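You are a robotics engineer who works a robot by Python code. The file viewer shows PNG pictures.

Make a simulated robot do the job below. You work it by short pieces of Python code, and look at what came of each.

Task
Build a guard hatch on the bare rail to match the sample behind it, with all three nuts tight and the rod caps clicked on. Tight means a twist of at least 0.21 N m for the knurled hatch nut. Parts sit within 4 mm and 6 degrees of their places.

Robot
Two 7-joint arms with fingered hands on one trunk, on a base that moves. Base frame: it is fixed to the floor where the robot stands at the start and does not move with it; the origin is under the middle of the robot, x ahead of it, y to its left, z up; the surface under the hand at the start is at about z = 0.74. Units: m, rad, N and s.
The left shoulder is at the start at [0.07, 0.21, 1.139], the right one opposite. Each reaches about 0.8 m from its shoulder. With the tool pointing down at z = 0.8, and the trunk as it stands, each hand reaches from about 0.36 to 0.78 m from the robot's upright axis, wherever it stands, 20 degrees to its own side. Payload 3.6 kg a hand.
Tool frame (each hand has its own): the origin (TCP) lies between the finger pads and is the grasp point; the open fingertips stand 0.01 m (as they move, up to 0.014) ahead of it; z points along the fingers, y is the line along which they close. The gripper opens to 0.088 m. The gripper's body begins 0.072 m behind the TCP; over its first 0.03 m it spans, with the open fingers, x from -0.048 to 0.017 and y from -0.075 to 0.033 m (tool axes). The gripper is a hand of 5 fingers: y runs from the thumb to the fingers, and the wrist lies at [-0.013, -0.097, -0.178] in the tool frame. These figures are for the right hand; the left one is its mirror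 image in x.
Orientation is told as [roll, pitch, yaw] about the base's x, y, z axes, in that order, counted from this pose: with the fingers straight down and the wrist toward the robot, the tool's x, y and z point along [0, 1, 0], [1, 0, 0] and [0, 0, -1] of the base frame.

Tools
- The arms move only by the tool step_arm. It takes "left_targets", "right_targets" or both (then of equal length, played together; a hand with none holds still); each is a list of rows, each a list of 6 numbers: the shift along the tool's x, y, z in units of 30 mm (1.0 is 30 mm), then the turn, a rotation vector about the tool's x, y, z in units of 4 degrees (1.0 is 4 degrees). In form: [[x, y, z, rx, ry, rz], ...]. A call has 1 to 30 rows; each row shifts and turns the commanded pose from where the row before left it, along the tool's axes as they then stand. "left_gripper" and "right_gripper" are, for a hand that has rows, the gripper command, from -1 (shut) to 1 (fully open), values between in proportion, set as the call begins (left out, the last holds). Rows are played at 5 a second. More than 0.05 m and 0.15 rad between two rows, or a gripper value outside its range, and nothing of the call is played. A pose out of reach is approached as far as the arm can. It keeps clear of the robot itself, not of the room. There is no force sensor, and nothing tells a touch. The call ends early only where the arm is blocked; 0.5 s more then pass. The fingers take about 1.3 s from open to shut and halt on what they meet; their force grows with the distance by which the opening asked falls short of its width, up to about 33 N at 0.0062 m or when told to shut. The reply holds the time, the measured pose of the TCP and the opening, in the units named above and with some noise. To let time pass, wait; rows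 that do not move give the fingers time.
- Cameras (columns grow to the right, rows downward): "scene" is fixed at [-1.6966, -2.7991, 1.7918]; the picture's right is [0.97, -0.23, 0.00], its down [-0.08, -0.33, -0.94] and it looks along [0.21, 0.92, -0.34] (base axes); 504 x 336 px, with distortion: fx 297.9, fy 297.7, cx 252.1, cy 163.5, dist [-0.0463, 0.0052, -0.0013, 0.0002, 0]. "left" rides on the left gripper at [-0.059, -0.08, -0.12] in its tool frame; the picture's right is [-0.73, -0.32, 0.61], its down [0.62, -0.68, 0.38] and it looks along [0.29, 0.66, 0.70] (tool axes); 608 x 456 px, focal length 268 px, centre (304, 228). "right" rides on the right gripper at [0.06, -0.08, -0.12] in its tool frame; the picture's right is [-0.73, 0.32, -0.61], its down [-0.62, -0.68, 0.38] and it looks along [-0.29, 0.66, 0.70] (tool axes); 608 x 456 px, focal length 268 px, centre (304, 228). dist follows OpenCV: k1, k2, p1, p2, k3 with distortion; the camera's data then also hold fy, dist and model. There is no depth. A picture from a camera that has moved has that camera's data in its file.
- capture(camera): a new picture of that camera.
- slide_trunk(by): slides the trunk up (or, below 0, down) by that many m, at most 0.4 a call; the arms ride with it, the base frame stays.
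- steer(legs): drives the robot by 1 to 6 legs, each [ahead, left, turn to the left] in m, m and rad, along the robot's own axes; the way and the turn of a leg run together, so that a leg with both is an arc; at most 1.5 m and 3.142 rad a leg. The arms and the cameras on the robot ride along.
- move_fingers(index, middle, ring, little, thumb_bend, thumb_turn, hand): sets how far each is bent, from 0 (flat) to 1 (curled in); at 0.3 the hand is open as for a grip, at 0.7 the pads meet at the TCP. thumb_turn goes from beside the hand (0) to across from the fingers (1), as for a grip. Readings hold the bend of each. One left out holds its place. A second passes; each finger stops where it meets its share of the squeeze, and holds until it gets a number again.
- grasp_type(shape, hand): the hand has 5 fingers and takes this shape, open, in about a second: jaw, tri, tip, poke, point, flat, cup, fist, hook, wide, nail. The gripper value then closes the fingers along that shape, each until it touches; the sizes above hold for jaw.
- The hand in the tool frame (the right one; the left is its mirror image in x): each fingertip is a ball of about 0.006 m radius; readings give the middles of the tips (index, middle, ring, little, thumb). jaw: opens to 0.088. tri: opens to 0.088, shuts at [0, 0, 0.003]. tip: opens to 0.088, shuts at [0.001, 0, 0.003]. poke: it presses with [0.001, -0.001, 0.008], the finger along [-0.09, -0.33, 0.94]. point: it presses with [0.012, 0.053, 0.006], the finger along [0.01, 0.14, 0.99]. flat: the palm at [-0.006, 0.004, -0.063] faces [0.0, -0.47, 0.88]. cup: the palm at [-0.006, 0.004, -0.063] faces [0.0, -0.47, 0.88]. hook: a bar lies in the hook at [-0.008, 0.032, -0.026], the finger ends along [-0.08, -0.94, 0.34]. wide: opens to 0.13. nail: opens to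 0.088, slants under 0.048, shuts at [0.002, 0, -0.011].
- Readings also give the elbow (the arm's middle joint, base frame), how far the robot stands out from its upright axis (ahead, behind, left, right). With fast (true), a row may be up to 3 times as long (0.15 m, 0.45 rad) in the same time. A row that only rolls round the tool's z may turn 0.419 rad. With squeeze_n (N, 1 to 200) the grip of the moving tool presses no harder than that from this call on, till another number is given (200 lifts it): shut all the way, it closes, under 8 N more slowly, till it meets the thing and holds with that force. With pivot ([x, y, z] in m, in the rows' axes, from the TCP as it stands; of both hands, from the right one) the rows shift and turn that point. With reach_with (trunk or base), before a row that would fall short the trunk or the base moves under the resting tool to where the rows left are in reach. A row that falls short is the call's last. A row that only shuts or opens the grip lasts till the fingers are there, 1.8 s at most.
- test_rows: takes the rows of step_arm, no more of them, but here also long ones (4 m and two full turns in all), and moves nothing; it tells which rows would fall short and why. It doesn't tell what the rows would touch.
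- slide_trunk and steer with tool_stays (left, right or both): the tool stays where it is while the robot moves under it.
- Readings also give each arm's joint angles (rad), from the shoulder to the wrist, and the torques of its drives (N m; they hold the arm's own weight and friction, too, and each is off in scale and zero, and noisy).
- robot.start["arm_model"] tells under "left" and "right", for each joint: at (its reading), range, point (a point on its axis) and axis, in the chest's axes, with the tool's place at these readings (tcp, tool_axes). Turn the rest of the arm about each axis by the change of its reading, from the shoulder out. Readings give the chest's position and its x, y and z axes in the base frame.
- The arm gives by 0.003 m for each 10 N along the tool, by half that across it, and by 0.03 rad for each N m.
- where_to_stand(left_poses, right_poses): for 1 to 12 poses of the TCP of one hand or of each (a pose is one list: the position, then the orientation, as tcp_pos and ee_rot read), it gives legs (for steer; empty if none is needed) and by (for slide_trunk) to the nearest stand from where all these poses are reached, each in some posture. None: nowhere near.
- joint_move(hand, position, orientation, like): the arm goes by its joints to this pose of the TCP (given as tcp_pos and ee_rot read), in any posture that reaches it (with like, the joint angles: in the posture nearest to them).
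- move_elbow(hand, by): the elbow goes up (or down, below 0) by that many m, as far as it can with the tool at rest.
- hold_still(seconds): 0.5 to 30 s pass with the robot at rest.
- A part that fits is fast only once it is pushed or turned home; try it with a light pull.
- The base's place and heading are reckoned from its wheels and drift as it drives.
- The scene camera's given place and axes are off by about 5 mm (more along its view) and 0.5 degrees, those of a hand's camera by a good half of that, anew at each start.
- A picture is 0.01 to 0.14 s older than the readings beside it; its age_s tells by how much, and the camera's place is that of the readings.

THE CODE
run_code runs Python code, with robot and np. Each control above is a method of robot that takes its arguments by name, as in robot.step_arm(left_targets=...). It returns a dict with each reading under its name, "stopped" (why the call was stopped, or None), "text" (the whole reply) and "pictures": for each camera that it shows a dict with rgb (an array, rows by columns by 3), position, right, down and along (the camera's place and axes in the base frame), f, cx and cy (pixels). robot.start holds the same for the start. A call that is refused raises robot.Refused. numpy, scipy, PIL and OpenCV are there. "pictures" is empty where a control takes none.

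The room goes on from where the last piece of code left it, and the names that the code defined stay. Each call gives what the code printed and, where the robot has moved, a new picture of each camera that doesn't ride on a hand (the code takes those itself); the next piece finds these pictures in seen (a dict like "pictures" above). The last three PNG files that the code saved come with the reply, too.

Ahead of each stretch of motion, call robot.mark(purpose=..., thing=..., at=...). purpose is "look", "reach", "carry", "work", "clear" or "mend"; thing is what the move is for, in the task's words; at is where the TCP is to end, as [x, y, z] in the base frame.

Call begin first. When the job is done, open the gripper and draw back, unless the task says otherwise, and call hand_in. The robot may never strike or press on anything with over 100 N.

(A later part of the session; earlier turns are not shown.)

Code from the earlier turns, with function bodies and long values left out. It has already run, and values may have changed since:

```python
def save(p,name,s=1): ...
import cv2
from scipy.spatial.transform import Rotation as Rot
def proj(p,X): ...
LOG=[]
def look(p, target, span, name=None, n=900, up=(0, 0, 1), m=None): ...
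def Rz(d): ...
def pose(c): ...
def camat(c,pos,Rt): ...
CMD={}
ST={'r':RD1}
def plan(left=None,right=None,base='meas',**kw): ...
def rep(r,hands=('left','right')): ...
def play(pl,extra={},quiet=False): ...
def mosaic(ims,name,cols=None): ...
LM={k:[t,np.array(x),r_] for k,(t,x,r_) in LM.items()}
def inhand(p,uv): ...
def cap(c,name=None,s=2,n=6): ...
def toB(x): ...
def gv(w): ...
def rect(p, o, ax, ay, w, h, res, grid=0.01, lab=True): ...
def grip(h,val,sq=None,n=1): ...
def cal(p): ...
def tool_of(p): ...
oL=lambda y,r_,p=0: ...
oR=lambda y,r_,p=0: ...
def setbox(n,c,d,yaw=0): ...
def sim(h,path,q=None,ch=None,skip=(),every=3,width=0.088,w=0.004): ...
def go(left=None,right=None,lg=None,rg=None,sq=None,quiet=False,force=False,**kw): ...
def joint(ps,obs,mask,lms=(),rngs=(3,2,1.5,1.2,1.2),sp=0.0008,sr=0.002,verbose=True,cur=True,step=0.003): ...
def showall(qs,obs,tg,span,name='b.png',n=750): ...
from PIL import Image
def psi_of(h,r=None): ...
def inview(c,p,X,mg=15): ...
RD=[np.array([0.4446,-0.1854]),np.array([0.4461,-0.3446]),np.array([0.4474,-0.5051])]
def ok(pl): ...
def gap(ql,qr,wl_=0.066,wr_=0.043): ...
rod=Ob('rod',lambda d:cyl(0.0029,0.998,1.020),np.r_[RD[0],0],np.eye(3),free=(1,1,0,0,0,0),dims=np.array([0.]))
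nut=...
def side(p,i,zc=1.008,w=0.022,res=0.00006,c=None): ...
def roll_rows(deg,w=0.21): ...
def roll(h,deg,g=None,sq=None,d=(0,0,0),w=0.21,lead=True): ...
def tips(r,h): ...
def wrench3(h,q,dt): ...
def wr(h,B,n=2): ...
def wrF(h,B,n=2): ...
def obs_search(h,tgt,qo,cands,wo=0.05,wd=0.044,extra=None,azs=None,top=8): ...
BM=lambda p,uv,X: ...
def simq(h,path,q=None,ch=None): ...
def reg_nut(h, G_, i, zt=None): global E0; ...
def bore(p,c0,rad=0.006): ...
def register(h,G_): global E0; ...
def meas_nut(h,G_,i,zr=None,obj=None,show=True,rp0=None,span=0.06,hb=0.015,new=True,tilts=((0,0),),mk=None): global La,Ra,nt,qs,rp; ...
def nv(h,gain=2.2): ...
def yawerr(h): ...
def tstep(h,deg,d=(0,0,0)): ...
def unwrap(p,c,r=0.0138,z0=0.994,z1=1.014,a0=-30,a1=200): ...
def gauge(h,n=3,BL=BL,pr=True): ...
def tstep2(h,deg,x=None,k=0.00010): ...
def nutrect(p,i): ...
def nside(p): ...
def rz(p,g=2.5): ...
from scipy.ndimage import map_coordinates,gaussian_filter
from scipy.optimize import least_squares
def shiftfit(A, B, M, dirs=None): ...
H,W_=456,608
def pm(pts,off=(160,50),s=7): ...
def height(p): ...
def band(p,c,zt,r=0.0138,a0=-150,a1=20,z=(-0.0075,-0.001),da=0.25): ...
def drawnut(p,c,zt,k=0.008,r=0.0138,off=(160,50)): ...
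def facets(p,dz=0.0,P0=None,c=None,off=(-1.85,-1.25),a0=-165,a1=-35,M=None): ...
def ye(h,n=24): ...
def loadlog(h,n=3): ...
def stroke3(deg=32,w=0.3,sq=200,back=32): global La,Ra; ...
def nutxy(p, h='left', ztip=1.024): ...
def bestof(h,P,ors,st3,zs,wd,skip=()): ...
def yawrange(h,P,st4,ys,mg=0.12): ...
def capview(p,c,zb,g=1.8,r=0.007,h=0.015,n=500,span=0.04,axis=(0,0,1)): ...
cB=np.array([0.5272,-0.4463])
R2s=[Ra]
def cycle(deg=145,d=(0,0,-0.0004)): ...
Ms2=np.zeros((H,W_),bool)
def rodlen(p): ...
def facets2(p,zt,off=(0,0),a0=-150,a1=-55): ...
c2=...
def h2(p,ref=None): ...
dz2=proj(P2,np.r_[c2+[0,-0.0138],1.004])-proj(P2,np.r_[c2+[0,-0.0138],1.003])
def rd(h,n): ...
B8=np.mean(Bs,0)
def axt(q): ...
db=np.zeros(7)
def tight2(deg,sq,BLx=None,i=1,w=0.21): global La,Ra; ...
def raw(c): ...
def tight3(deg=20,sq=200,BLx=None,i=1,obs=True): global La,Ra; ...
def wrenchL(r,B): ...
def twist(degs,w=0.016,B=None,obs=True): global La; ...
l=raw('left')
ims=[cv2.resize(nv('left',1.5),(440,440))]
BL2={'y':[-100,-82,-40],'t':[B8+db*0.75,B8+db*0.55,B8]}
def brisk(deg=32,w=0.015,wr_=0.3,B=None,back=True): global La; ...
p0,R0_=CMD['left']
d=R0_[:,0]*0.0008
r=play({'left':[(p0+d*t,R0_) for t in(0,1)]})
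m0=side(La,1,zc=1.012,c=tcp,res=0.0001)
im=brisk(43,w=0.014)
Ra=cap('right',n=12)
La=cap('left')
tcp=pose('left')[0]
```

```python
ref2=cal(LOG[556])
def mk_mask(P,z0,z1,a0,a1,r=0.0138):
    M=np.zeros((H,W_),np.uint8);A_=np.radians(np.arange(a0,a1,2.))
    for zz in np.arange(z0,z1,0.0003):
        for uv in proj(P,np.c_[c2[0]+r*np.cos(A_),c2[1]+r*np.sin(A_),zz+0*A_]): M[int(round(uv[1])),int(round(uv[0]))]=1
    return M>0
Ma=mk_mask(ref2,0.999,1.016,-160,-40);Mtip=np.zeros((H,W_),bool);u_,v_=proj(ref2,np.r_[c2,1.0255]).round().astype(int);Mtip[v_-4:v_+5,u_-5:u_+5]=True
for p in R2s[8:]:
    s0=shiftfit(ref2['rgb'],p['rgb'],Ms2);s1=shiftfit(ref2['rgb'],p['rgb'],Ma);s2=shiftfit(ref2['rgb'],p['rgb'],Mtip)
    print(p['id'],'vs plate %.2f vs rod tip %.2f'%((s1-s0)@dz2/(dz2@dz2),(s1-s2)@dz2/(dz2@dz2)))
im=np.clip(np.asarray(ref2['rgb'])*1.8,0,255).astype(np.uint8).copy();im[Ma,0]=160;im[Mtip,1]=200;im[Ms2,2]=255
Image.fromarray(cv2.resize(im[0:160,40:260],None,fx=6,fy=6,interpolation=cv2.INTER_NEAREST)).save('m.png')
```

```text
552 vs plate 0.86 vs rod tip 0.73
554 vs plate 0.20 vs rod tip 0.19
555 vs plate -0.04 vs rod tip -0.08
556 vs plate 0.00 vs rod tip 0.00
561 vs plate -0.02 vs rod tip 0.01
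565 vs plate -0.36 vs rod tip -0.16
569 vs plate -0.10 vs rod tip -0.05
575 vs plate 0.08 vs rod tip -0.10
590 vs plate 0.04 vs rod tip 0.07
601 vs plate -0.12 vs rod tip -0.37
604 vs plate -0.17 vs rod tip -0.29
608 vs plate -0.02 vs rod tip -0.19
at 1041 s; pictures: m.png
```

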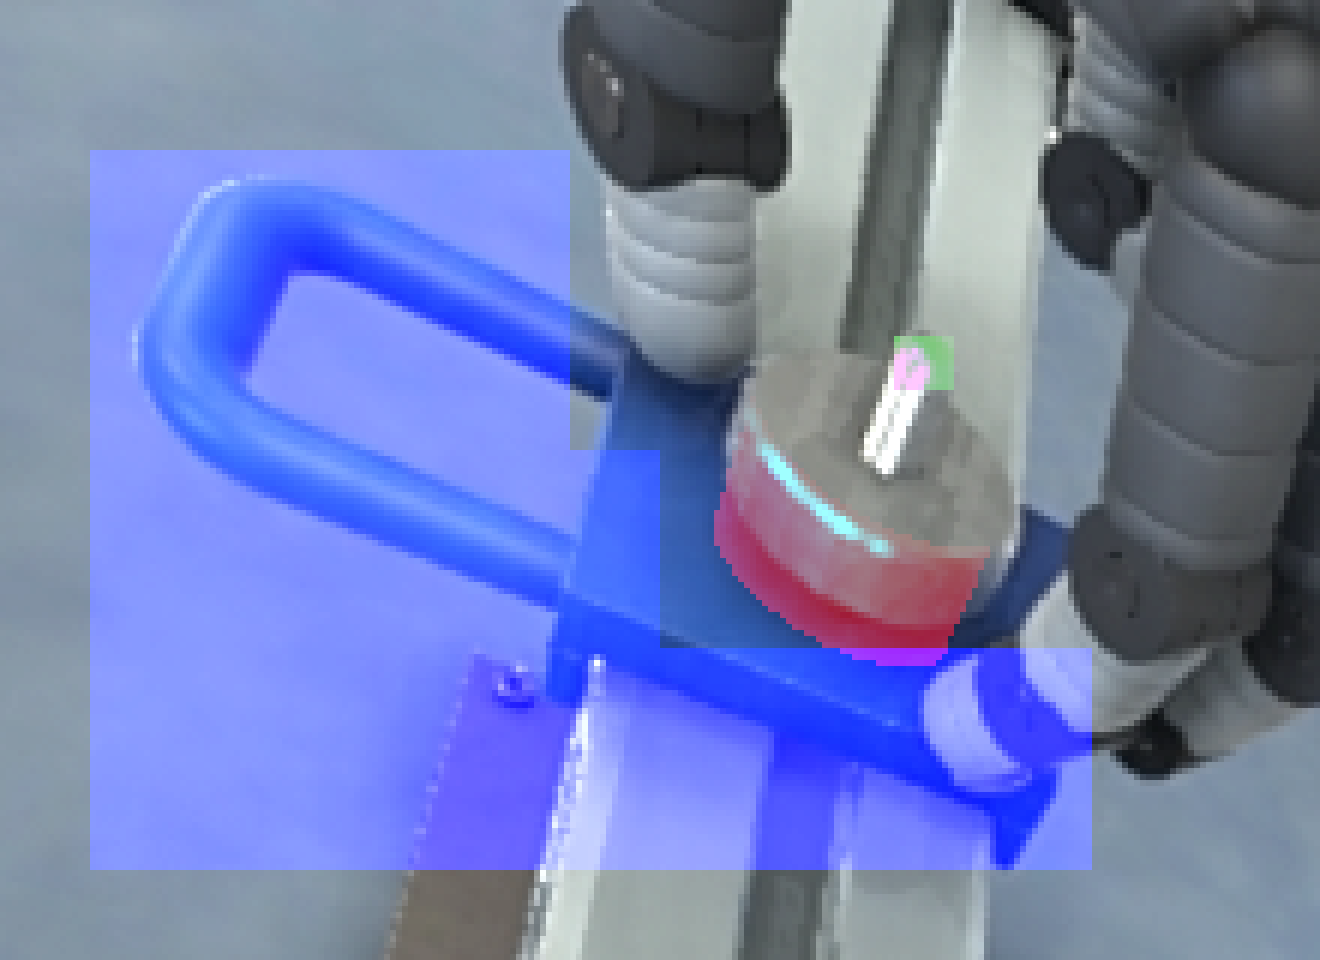

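```python
robot.mark(purpose='work',thing='knurled hatch nut on the middle rod',at=toB(np.r_[RD[1],1.006]))
p0,R0_=CMD['left'];d=R0_[:,0]*0.0014
r=play({'left':[(p0+d*t,R0_) for t in(0,1)]});La=cap('left');tcp=pose('left')[0];m0=side(La,1,zc=1.012,c=tcp,res=0.0001)
im=brisk(22,w=0.012,wr_=0.21)
Ra=cap('right',n=12);R2s.append(Ra);La=cap('left');tcp=pose('left')[0]
mosaic([m0,im,side(La,1,zc=1.012,c=tcp,res=0.0001),np.vstack([facets2(p,1.0112)[0] for p in R2s[-3:]])],'m.png')
```

```text
left [ 0.4469 -0.3421  1.006 ]  err mm [-2.4 -0.1  2.1] deg [ 0.21  0.11 -0.21] w 0.038 q [ 1.26  0.37 -2.12  2.19  0.23 -1.16  1.57] tq [ 9.3  1.2  3.4  2.2 -0.2  0.1 -0.1]
t 1041.1 stopped None chest [ 0.1309 -0.3156  1.3984]
open yaw err -0.16
t 1043.5 yaw -62 F [-7.1  4.   2. ] Mz 0.26 dt [0.06 1.8  0.04] w 0.0172 tips [[-8.7, 18.3], [8.7, 10.4], [-6.4, -15.2]] yawerr 0.34
left [ 0.447  -0.3417  1.0059]  err mm [-2.4  0.3  2. ] deg [ 0.34  0.07 -0.14] w 0.0366 q [ 1.26  0.37 -2.12  2.18  0.23 -1.16  1.56] tq [ 9.1  0.5  3.6  2.  -0.2 -0.1 -0.1]
t 1045.7 stopped None chest [ 0.1311 -0.3153  1.4013]
604 shift [ 0.39 -0.44] phase 10.5 conf 0.63 rod shows 14.85
608 shift [ 0.35 -0.08] phase 5.1 conf 0.43 rod shows 13.40
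612 shift [ 0.34 -0.22] phase 2.4 conf 0.62 rod shows 14.95
at 1046 s; pictures: scene, m.png
```

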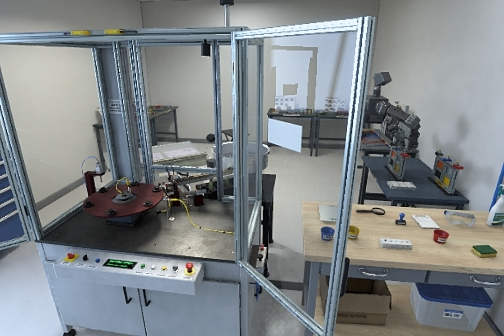

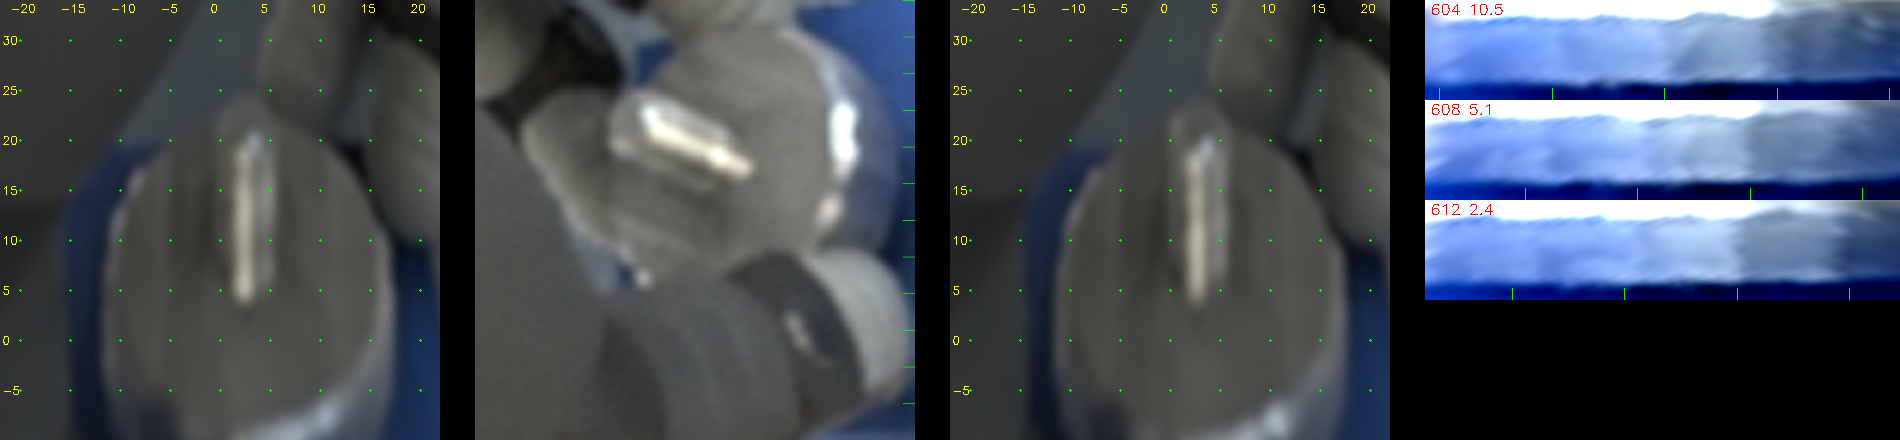

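```python
setbox('nut2',(0.4465,-0.3447,1.003),(0.028,0.028,0.016))
La=cap('left',n=12);Ra=cap('right',n=12);t,Rt=tool_of(Ra);print(t,tips(ST['r'],'right'),ST['r']['right_fingertips'])
c0=t+Rt@np.array([-0.0015,-0.0005,0.0128])
mosaic([capview(Ra,c0,c0[2],r=0.0075,span=0.04,g=1.6,n=700),capview(La,c0,c0[2],r=0.0075,span=0.06,g=1.8,n=700)],'m.png');save(La,'l.png',2)
# sample caps, closest earlier views
best=[]
for p in LOG:
    if p['cam'] in('left','right'):
        for k in('sc1','sc2','sc3'):
            P=cal(p);X=LM[k][1];d=X-P['position']
            if d@P['along']>0.05:
                uv=proj(P,X)
                if 20<uv[0]<590 and 20<uv[1]<436 and not inhand(P,uv): best.append((np.linalg.norm(d)*(1 if p['cam']=='right' else 1.3),p['id'],k,np.degrees(np.arcsin(-d[2]/np.linalg.norm(d)))))
best.sort();print(best[:8])
```

```text
[ 0.5146 -0.4689  1.0185] fingers x 0.2 thumb x -0.2  y 7.2 9.8 -11.5 [[0.0072, 0.0072, 0.0024], [-0.0067, 0.0098, 0.003], [-0.0208, -0.0042, -0.0551], [-0.0307, -0.0049, -0.0582], [-0.0002, -0.0115, 0.0029]]
[(np.float64(0.28847315386041394), 253, 'sc1', np.float64(36.4097256409181)), (np.float64(0.30442712837675456), 237, 'sc1', np.float64(39.59828035535515)), (np.float64(0.3211041359254799), 104, 'sc2', np.float64(21.36961440746481)), (np.float64(0.3211408104212977), 106, 'sc2', np.float64(21.367173750169176)), (np.float64(0.3211508688873887), 108, 'sc2', np.float64(21.34730733445246)), (np.float64(0.32117951718815085), 110, 'sc2', np.float64(21.364464487126597)), (np.float64(0.32118673714287066), 114, 'sc2', np.float64(21.36406018955173)), (np.float64(0.3212180345101627), 112, 'sc2', np.float64(21.36174344421341))]
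at 1046 s; pictures: m.png, l.png
```

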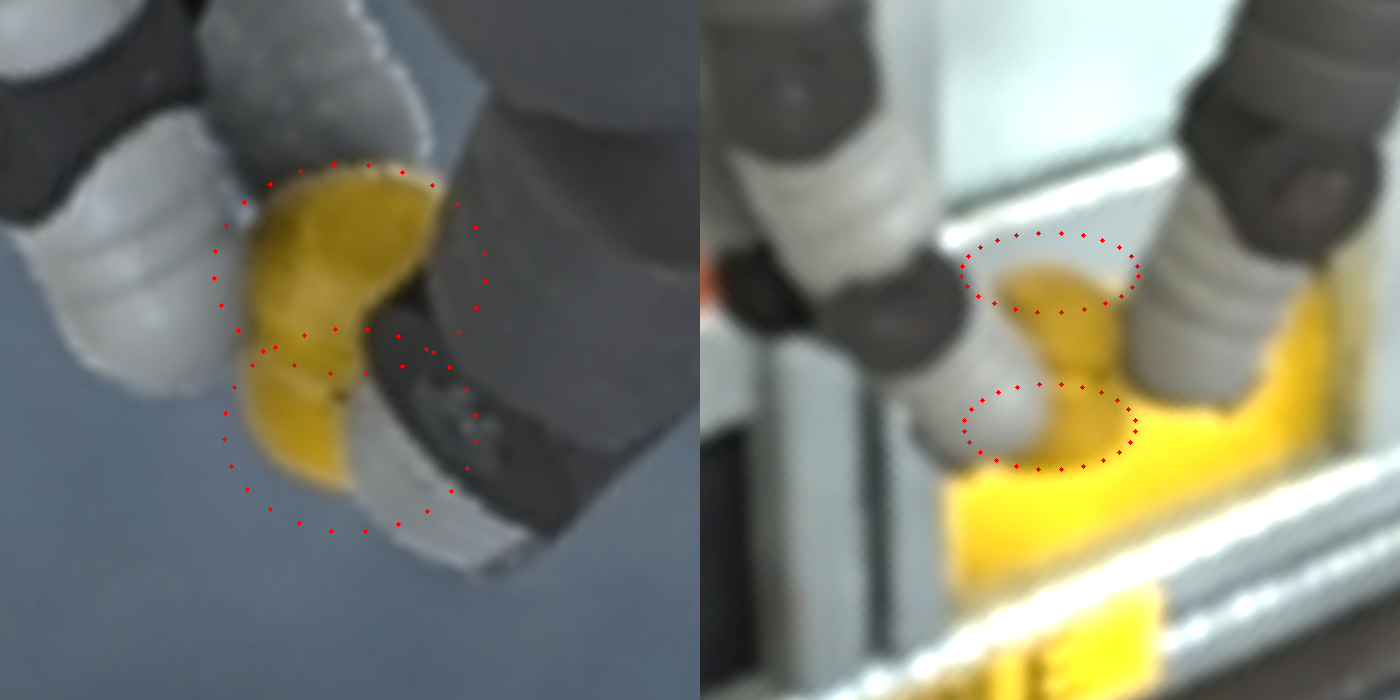

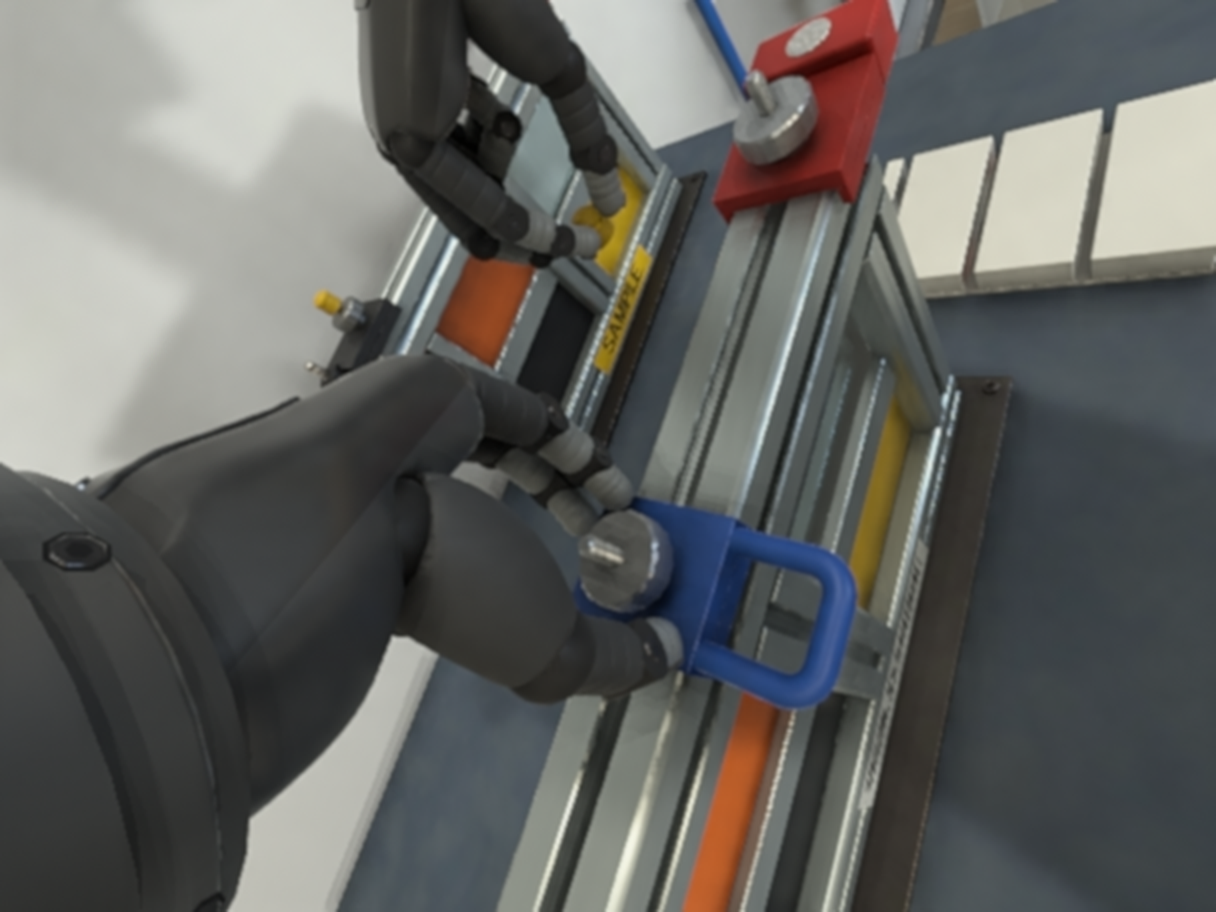

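```python
def sv(p,c,zc,w=0.018,g=1.5,res=0.00006):
    d=np.r_[np.array(c[:2])-p['position'][:2],0];d/=np.linalg.norm(d);return rect(dict(p,rgb=np.clip(np.asarray(p['rgb'])*g,0,255)),np.r_[c[:2],round(zc,2)],(d[1],-d[0],0),(0,0,1),(-w,w),(zc-round(zc,2)-w,zc-round(zc,2)+w),res,grid=0.005)
ids=[p['id'] for p in LOG[517:526] if p['cam']=='right'];print(ids)
mosaic([sv(cal(LOG[253]),LM['sc1'][1],1.018),sv(cal(LOG[104]),LM['sc2'][1],1.018),sv(cal(LOG[237]),LM['sc1'][1],1.018),sv(cal(LOG[521]),(0.5275,-0.4468),0.748,g=2.2),sv(cal(LOG[519]),cB,0.748,g=2.2),sv(La,LM['sc1'][1],1.018)],'m.png',cols=3)
```

```text
[517, 519, 521, 523, 525]
at 1046 s; pictures: m.png
```

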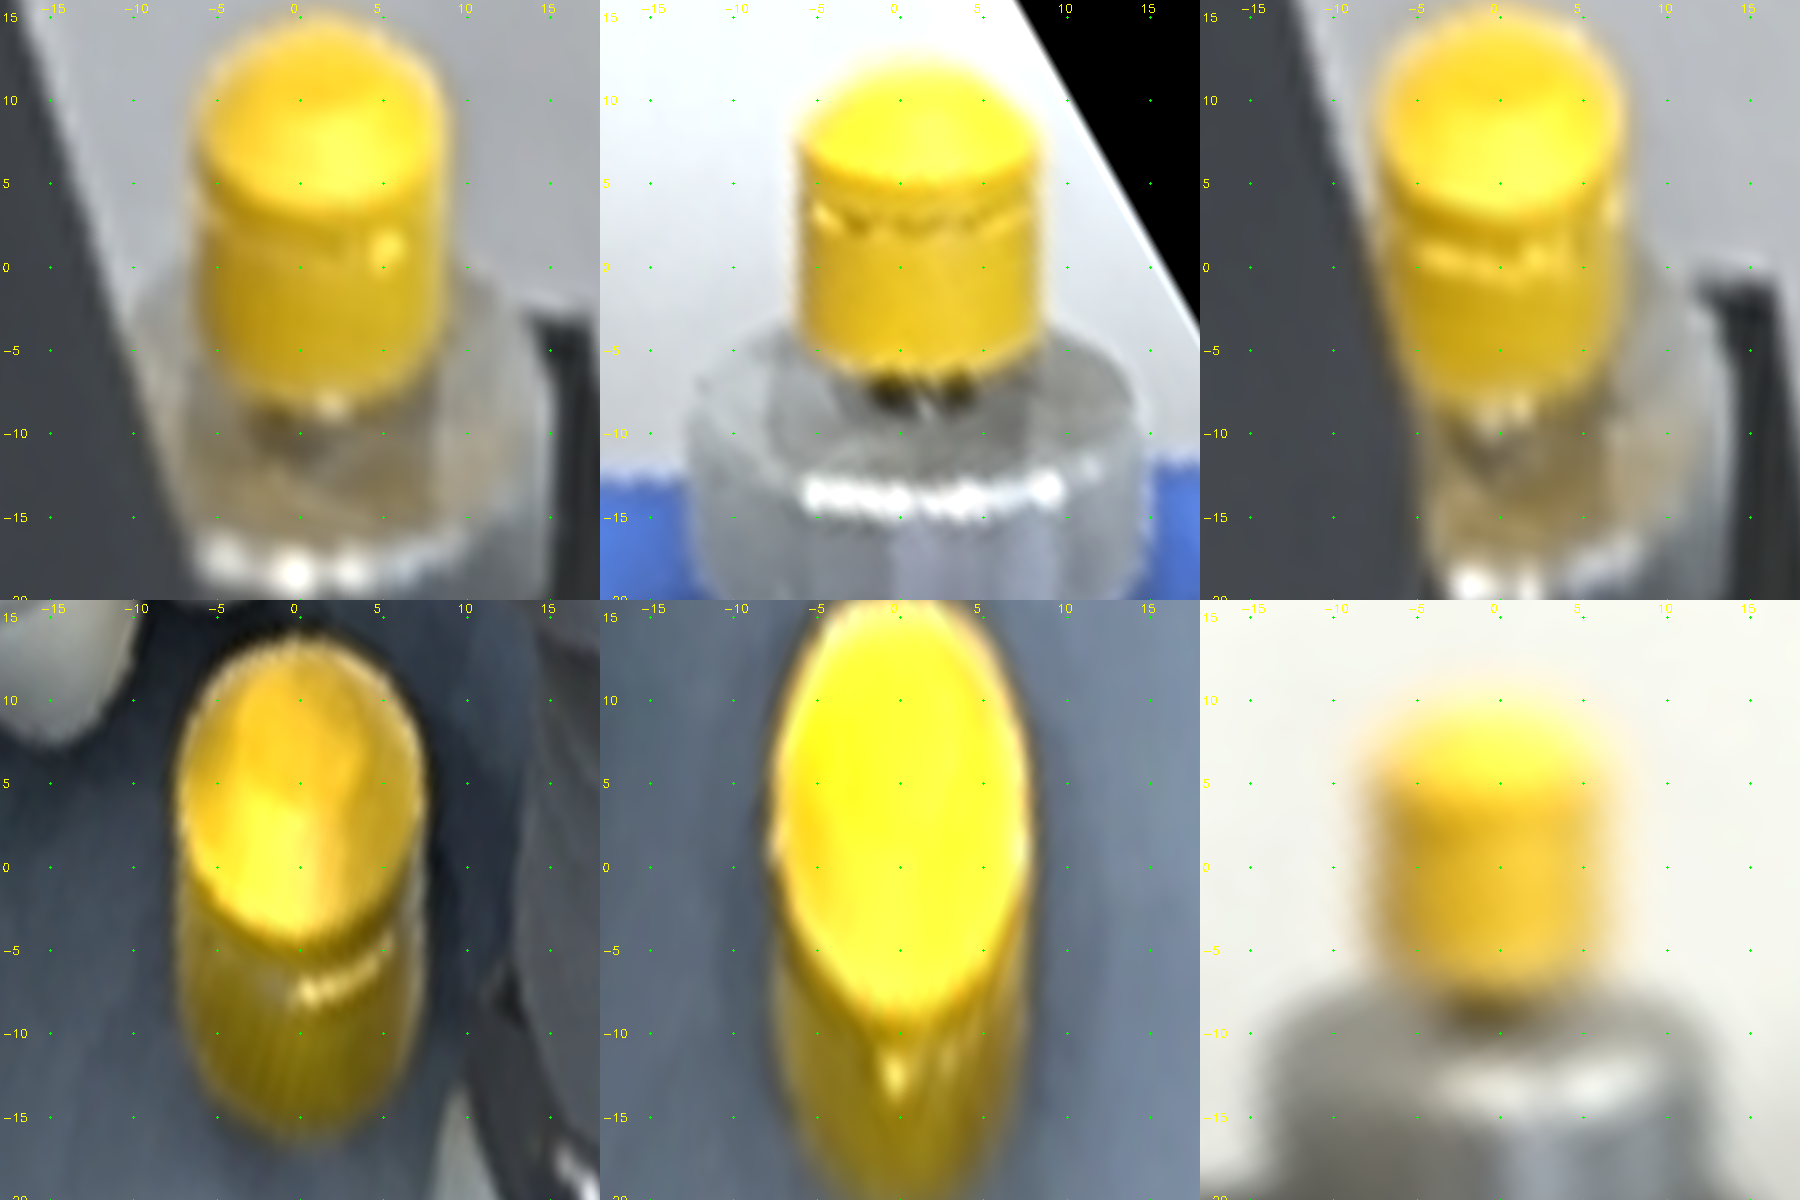

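```python
GC=np.array([-0.0018,-0.0008,0.0128])   # cap's bottom centre in the right tool frame
Rr=oR(60,0,0);TRh=(np.r_[RD[2],1.033]-Rr@GC,Rr);pL,RL_=CMD['left']
wl=[(pL+[0,0,0.028],RL_,0.015),(np.array([0.447,-0.345,1.042]),oL(-58,0,0),0.015)]
wr_=[(np.array([0.498,-0.479,1.046]),Rr,0.02),(TRh[0]+[0.008,0.004,0.003],Rr,0.02),TRh+(0.01,)]
pl=plan(left=wl,right=wr_,base='cmd',v=0.02,w=0.1,smooth=0.008);print(len(pl['left']))
sim('right',pl['right'],every=3,width=0.008,skip=('rod3',));QL=simq('left',pl['left']);QR=simq('right',pl['right']);print([gap(a,b,0.037,0.008) for a,b in list(zip(QL,QR))[::3]]);print(QL[-1].round(2),ok(pl))
print(np.round([p[0] for p in pl['right']],4))
Pv=camat('left',*wl[-1][:2]);print(proj(Pv,np.r_[RD[2],1.03]),inview('left',Pv,np.r_[RD[2],1.03]))
```

```text
8
0 [ 0.515 -0.47   1.018] q [ 1.29  1.08 -1.98  2.1   0.91 -0.45  0.24] err 0.000 elbow [ 0.36 -0.78  1.34] (0.034, 'f_red', 'thumb')
3 [ 0.491 -0.482  1.046] q [ 1.24  1.22 -1.88  2.23  0.95 -0.53  0.17] err 0.000 elbow [ 0.32 -0.8   1.35] (0.036, 'nut3', 'thumb')
6 [ 0.449 -0.502  1.047] q [ 1.11  1.36 -1.82  2.35  0.89 -0.52  0.14] err 0.000 elbow [ 0.28 -0.82  1.35] (0.03, 'nut3', 'fing')
7 [ 0.446 -0.504  1.046] q [ 1.08  1.37 -1.8   2.35  0.88 -0.52  0.13] err 0.000 elbow [ 0.27 -0.82  1.35] (0.029, 'nut3', 'fing')
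worst [((0.029, 'fing', 7), 'nut3'), ((0.033, 'thumb', 1), 'f_red'), ((0.044, 'thumb', 0), 'hatch'), ((0.095, 'fing', 0), 'f_blue')]
[(0.093, 'kn', 'kn'), (0.094, 'kn', 'kn'), (0.103, 'kn', 'kn')]
[ 1.26  0.49 -1.98  2.23  0.41 -0.96  1.11] True
[[ 0.515  -0.47    1.018 ]
 [ 0.5119 -0.4716  1.0231]
 [ 0.5034 -0.4761  1.0367]
 [ 0.491  -0.4823  1.0458]
 [ 0.4746 -0.49    1.0475]
 [ 0.4587 -0.4974  1.0482]
 [ 0.4489 -0.5022  1.0467]
 [ 0.4462 -0.5035  1.0458]]
[337.5529  95.279 ] True
at 1046 s; pictures: scene
```

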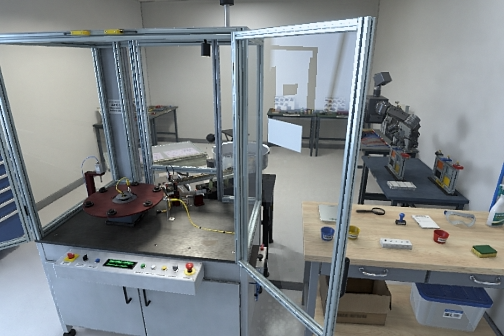

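```python
robot.mark(purpose='carry',thing='rod cap for the right rod',at=toB(TRh[0]))
r=play(pl);print(psi_of('right'),tips(r,'right'))
La=cap('left',n=12);Ra=cap('right',n=12)
def capdraw(p,c,Rm=np.eye(3),rodc=None,tg=None,span=0.05,g=1.6,n=750):
    q=look(p,tg if tg is not None else np.array(c),span,n=n);im=np.clip(q['rgb']*g,0,255).astype(np.uint8).copy();A=np.linspace(0,2*np.pi,31)
    for z in (0,0.012):
        for uv in proj(q,np.array(c)+np.c_[0.00715*np.cos(A),0.00715*np.sin(A),z+0*A]@Rm.T): cv2.circle(im,(int(uv[0]),int(uv[1])),2,(255,0,0),-1)
    if rodc is not None:
        for z,rr in ((1.024,0.003),(1.0103,0.003),(1.0103,0.0134)):
            for uv in proj(q,np.c_[rodc[0]+rr*np.cos(A),rodc[1]+rr*np.sin(A),z+0*A]): cv2.circle(im,(int(uv[0]),int(uv[1])),1,(0,255,0),-1)
    return im
t,Rt=tool_of(Ra);c0=t+Rt@GC;print(c0);tg=np.r_[RD[2],1.027]
mosaic([capdraw(Ra,c0,rodc=RD[2],tg=tg),capdraw(La,c0,rodc=RD[2],tg=tg)],'m.png')
```

```text
left [ 0.4458 -0.3462  1.0428]  err mm [-1.2 -1.2  0.8] deg [ 0.24 -0.06 -0.03] w 0.0366 q [ 1.44  0.41 -2.14  2.24  0.37 -0.91  1.32] tq [10.3  1.5  3.8  1.5 -0.1  0.2 -0.2]
right [ 0.4463 -0.5029  1.047 ]  err mm [0.1 0.6 1.2] deg [ 0.15  0.13 -0.07] w 0.0067 q [ 1.32  1.35 -2.05  2.36  0.83 -0.49  0.22] tq [ 5.8  2.9  4.6  2.8 -0.   0.2  0.2]
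t 1047.7 stopped None chest [ 0.1288 -0.3165  1.4013]
(0, 108, 0.15) fingers x 0.2 thumb x -0.2  y 7.2 9.8 -11.5
[ 0.4475 -0.5044  1.0342]
at 1048 s; pictures: scene, m.png
```

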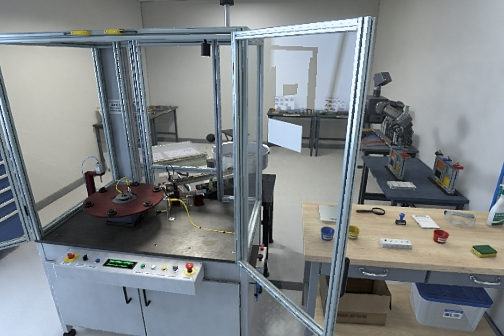

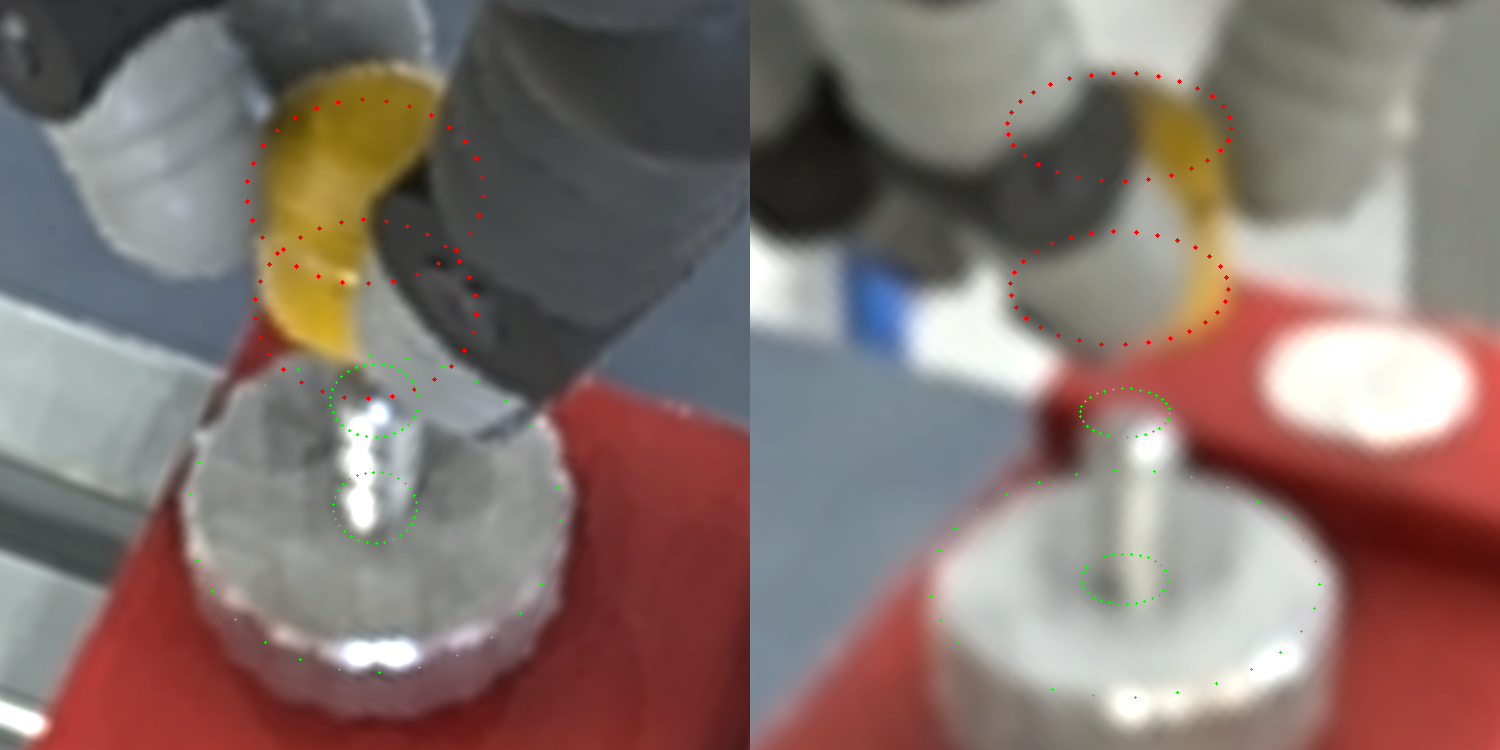

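```python
from scipy.spatial import ConvexHull
def yellow_edge(p,c,span=0.036,n=360,th=None):
    q=look(p,c,span,n=n);im=gaussian_filter(q['rgb'].astype(float),(1.5,1.5,0));f=np.minimum(im[...,0],im[...,1]*1.3)-im[...,2]
    pk=np.percentile(f[f>15],70) if (f>15).any() else 50;th=th or max(18,0.5*pk);M=(f>th).astype(np.uint8)
    nl,lab,stt,cen=cv2.connectedComponentsWithStats(M);k=[i for i in range(1,nl) if stt[i,4]>250 and np.hypot(*(cen[i]-n/2))<n*0.33];M=np.isin(lab,k).astype(np.uint8)
    cs=np.vstack([x[:,0] for x in cv2.findContours(M,cv2.RETR_EXTERNAL,cv2.CHAIN_APPROX_NONE)[0]]).astype(float)
    hull=ConvexHull(cs);dd=(cs@hull.equations[:,:2].T+hull.equations[:,2]).max(1)
    return q,cs[::3],(dd>-2.0)[::3]
A_c=np.linspace(0,2*np.pi,49)[:-1];CAPP=np.vstack([np.c_[rr*np.cos(A_c),rr*np.sin(A_c),z+0*A_c] for rr,z in((0.0067,0),(0.00715,0.0005),(0.00715,0.012),(0.005,0.0135),(0.002,0.0143))])
def capfit(qs,c0,R0_=np.eye(3),sig=(0.003,0.003,0.003,0.06,0.06),edges=None):
    Es=edges or [yellow_edge(p,c0+R0_[:,2]*0.007) for p in qs]
    def dist(x):
        Rm=Rot.from_rotvec([x[3],x[4],0]).as_matrix()@R0_;X=CAPP@Rm.T+c0+x[:3];out=[]
        for q,cs,on in Es:
            eq=ConvexHull(proj(q,X)).equations;out.append((cs@eq[:,:2].T+eq[:,2]).max(1)*0.1)   # mm, >0 outside
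        return out,Rm
    def res(x,s):
        D,_=dist(x);r=[]
        for d,(q,cs,on),p in zip(D,Es,qs):
            w=0.35/(0.2 if p['cam']=='right' else 0.35)*0.35;r.append(np.where(d>0,d,np.where(on,-s*np.sqrt(1-np.exp(-(d/s)**2)),0))*w/0.2)
        return np.r_[np.concatenate(r),x/np.array(sig)]
    x=np.zeros(5)
    for s in (1.5,0.7,0.35): x=least_squares(res,x,args=(s,),x_scale=np.array(sig)*0.1,diff_step=None).x
    D,Rm=dist(x);ims=[]
    for d,(q,cs,on) in zip(D,Es):
        im=cv2.resize(np.clip(q['rgb']*1.6,0,255).astype(np.uint8),None,fx=2,fy=2).copy();uv=proj(q,CAPP@Rm.T+c0+x[:3]);h_=ConvexHull(uv);cv2.polylines(im,[(uv[h_.vertices]*2).astype(np.int32)],True,(255,0,0),1)
        for a,o in zip(cs,on): cv2.circle(im,(int(a[0]*2),int(a[1]*2)),1,(0,255,0) if o else (0,0,255),-1)
        ims.append(im)
    return c0+x[:3],Rm,ims
def regnut(i,ps,zt=1.0103):
    o=nut.copy(c=np.r_[RD[i],zt],R=np.eye(3));o.free=np.zeros(6,bool)
    mk=lambda p,uv,X:np.zeros(len(uv),bool)
    q_,F_=joint(ps,[o],mk,[],rngs=(2.5,1.8,1.2,1.2),cur=False,step=0.0012,sp=0.0015,sr=0.002,verbose=True);return q_,F_['nut']
qs,nt=regnut(2,[Ra,La]);showall(qs,[nt,rod.copy(c=np.r_[RD[2],0])],np.r_[RD[2],1.02],0.05,n=700)
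cc,Rc,ims=capfit(qs,c0);print('cap bottom off',((cc[:2]-RD[2])*1e3).round(1),'z',cc[2].round(4),'tilt (top leans to)',np.degrees(Rc[:2,2]).round(1));mosaic(ims,'m.png')
```

```text
E mm/mrad [[-1.5, 1.4, 5.1, -0.1, -0.3, -0.0], [-0.1, -1.0, 2.8, -0.5, -0.3, 0.3]] lm []
cap bottom off [-5.8  1.9] z 1.0325 tilt (top leans to) [7.5 9.5]
at 1048 s; pictures: b.png, m.png
```

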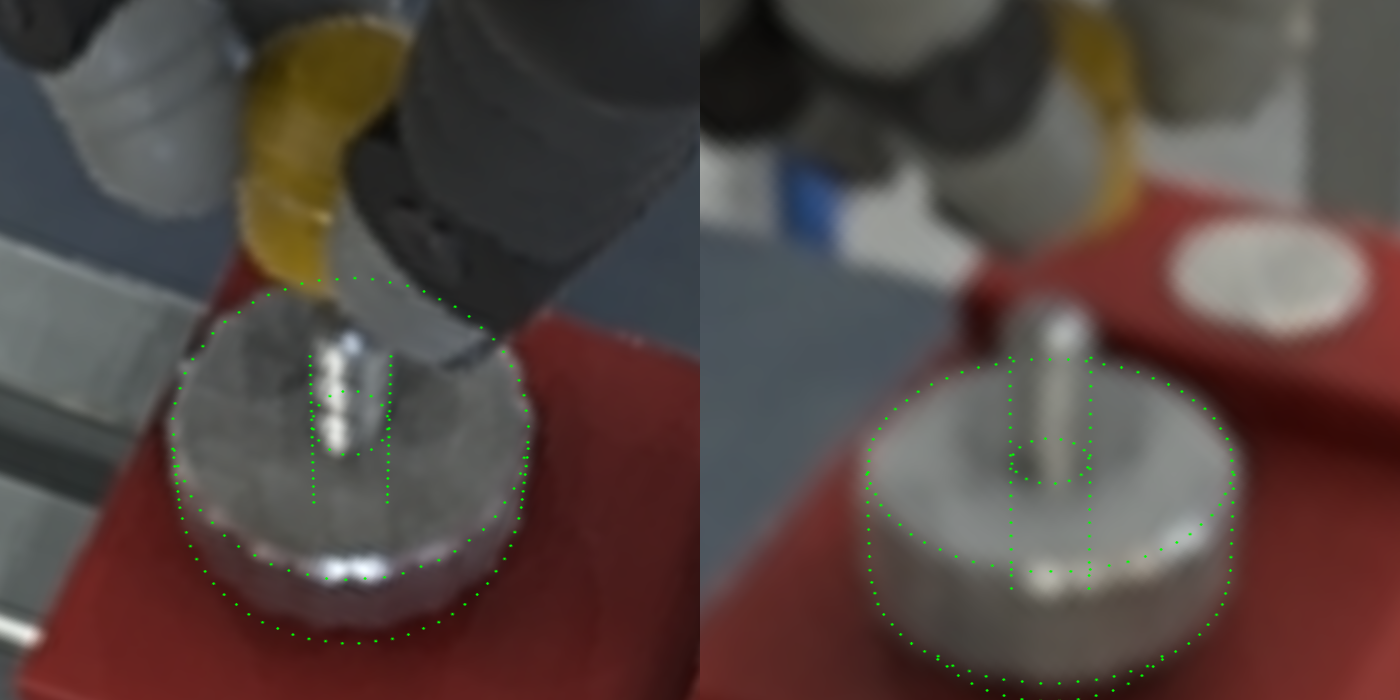

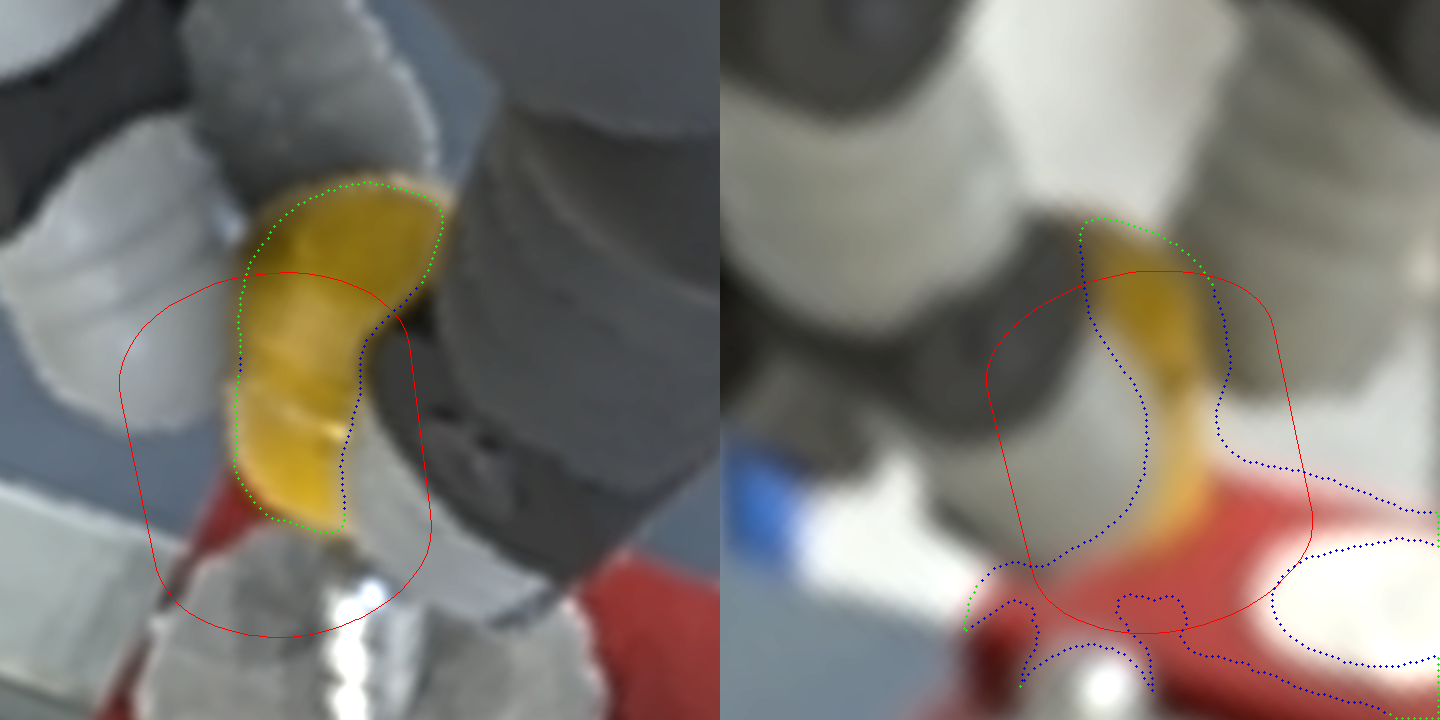

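```python
def yellow_edge(p,c,span=0.036,n=360,th=None):
    q=look(p,c,span,n=n);im=gaussian_filter(q['rgb'].astype(float),(1.5,1.5,0));f=np.minimum(im[...,0],im[...,1])-im[...,2]
    if p['cam']=='left': f=f-0.07*im[...,2]
    th=th or 22;M=(f>th).astype(np.uint8)
    nl,lab,stt,cen=cv2.connectedComponentsWithStats(M);k=[i for i in range(1,nl) if stt[i,4]>250 and np.hypot(*(cen[i]-n/2))<n*0.3];M=np.isin(lab,k).astype(np.uint8)
    cs=np.vstack([x[:,0] for x in cv2.findContours(M,cv2.RETR_EXTERNAL,cv2.CHAIN_APPROX_NONE)[0]]).astype(float)
    hull=ConvexHull(cs);dd=(cs@hull.equations[:,:2].T+hull.equations[:,2]).max(1)
    return q,cs[::3],(dd>-3.0)[::3]
nutS=nut.copy();nutS.dims=np.array([0.0136,0.0095,0.003,0.0093,0.0145])
def regnut(i,ps,zt=1.0103,verbose=True):
    o=nutS.copy(c=np.r_[RD[i],zt],R=np.eye(3));o.free=np.zeros(6,bool)
    mk=lambda p,uv,X:np.zeros(len(uv),bool)
    q_,F_=joint(ps,[o],mk,[],rngs=(2.5,1.8,1.2,1.2),cur=False,step=0.0012,sp=0.0003,sr=0.008,verbose=verbose);return q_,F_['nut']
qs,nt=regnut(2,[Ra,La]);showall(qs,[nt,rod.copy(c=np.r_[RD[2],0])],np.r_[RD[2],1.02],0.05,n=700)
cc,Rc,ims=capfit(qs,c0);print('cap bottom off',((cc[:2]-RD[2])*1e3).round(1),'z',cc[2].round(4),'tilt (top leans to)',np.degrees(Rc[:2,2]).round(1));mosaic(ims,'m.png')
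```

```text
E mm/mrad [[-0.0, 0.0, 0.2, -2.0, -5.9, 0.9], [-0.0, -0.1, 0.1, -1.0, -2.9, -0.4]] lm []
cap bottom off [0.8 0.8] z 1.0341 tilt (top leans to) [ 2.6 -3.5]
at 1048 s; pictures: b.png, m.png
```

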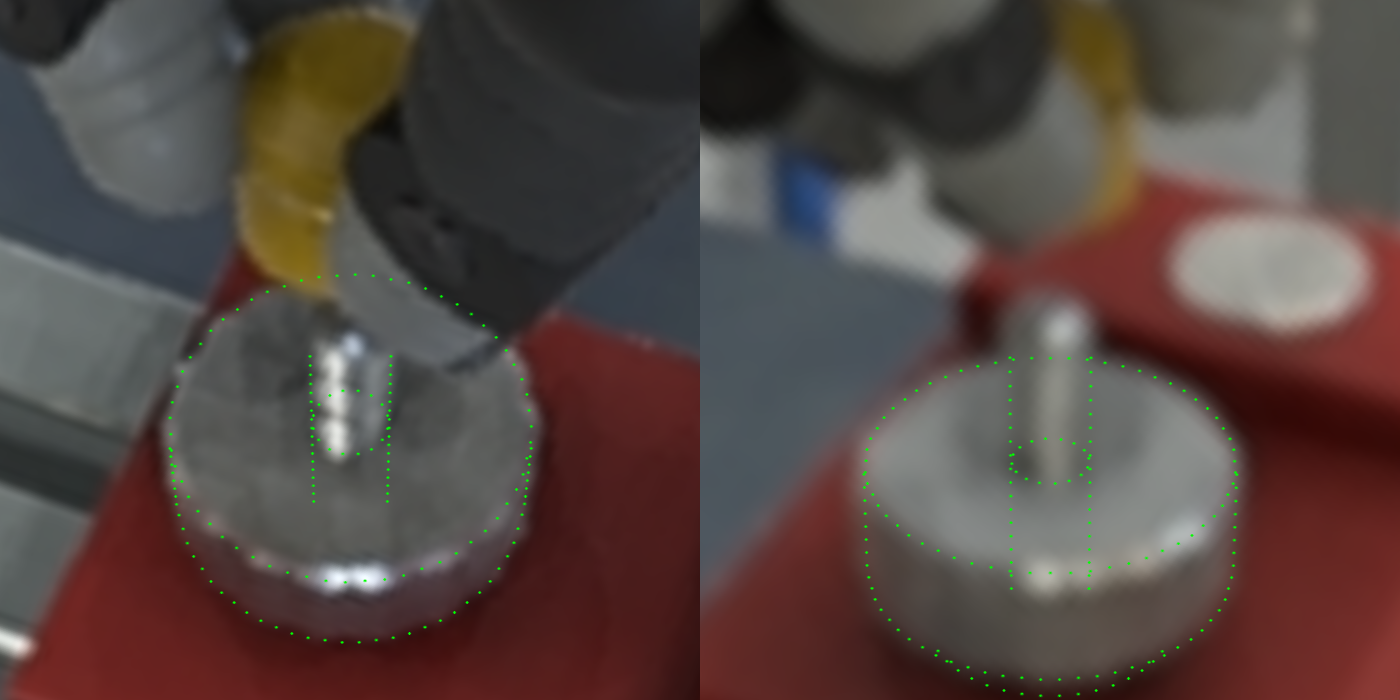

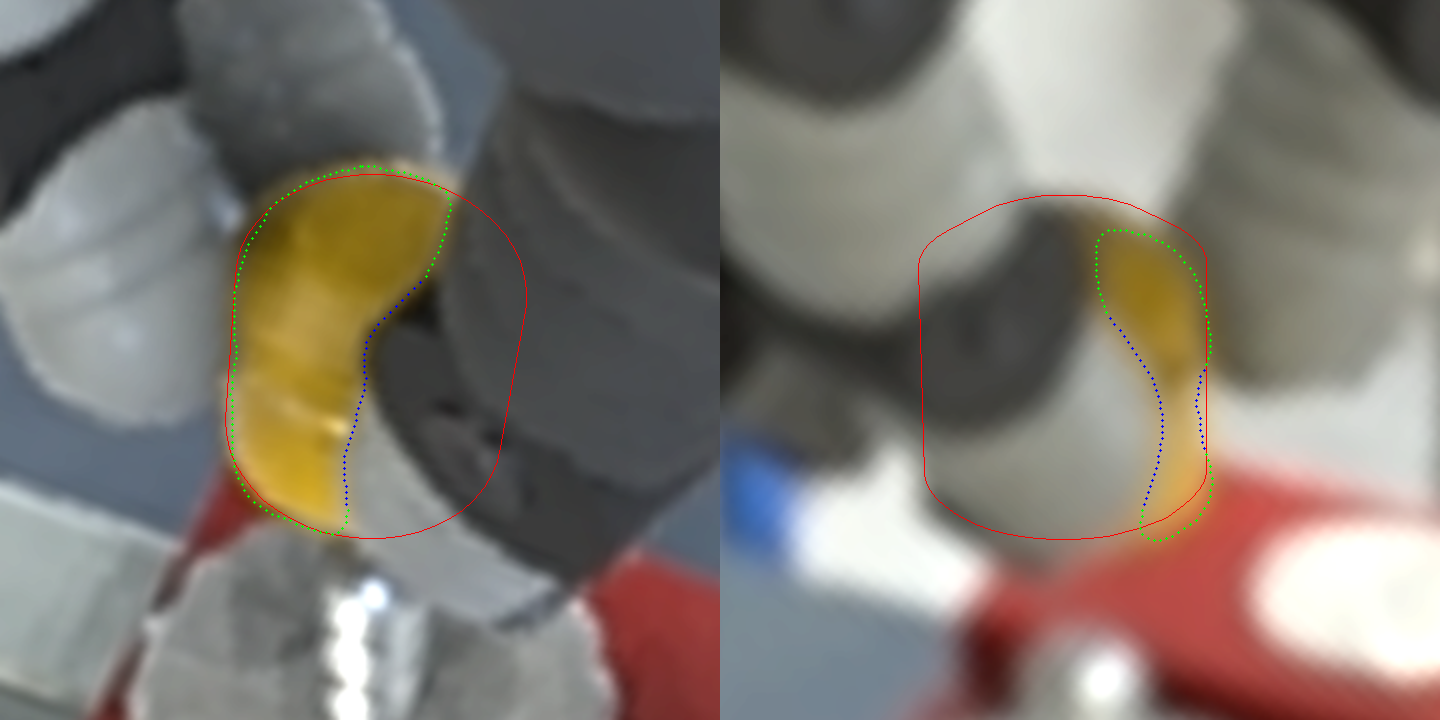

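```python
def cap_step(h,q,cc,Rc,tgt,gain=0.6):
    Q=Rot.from_rotvec(np.cross(Rc[:,2],[0,0,1])*gain).as_matrix();t=tool_of(q)[0];p0,R0_=CMD[h];return (p0+(np.array(tgt)+Q@(t-cc))-t,Q@R0_)
def meas_cap(h,i,Gc,Rg=None,new=True,sig=(0.002,0.002,0.0015,0.05,0.05)):
    global La,Ra,qs,cc,Rc
    if new: La=cap('left',n=10);Ra=cap('right',n=10)
    qs,nt=regnut(i,[Ra,La],verbose=False);j=0 if h=='right' else 1;t,Rt=tool_of(qs[j]);c0=t+Rt@Gc;R0_=np.eye(3) if Rg is None else Rt@Rg
    cc,Rc,ims=capfit(qs,c0,R0_,sig=sig);print('cap bottom off',((cc[:2]-RD[i])*1e3).round(1),'z',cc[2].round(4),'top leans',np.degrees(Rc[:2,2]).round(1),'in tool',(Rt.T@(cc-t)*1e3).round(1))
    tg=np.r_[RD[i],cc[2]-0.003];mosaic(ims+[capdraw(q,cc,Rc,rodc=RD[i],tg=tg,n=720) for q in qs],'m.png',cols=2);return Rt.T@(cc-t),Rt.T@Rc
t,Rt=tool_of(qs[0]);GC,RG=Rt.T@(cc-t),Rt.T@Rc;print(GC)
robot.mark(purpose='carry',thing='rod cap for the right rod',at=toB(np.r_[RD[2],1.028]))
r=go(right=[cap_step('right',qs[0],cc,Rc,np.r_[RD[2],1.027],0.5)],base='cmd',v=0.004,w=0.03)
GC,RG=meas_cap('right',2,GC,RG)
```

```text
[-0.0029  0.0002  0.0121]
right [ 0.4449 -0.5041  1.0395]  err mm [-0.3 -0.2  0.9] deg [0.15 0.18 0.01] w 0.0067 q [ 1.28  1.34 -2.04  2.37  0.71 -0.52  0.3 ] tq [ 5.6  2.5  4.9  2.7 -0.2  0.1  0.3]
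t 1048.5 stopped None chest [ 0.1287 -0.3164  1.4013]
cap bottom off [-0.9 -0.2] z 1.0273 top leans [ 0.1 -3.3] in tool [-2.6  0.1 11.5]
at 1048 s; pictures: scene, m.png
```

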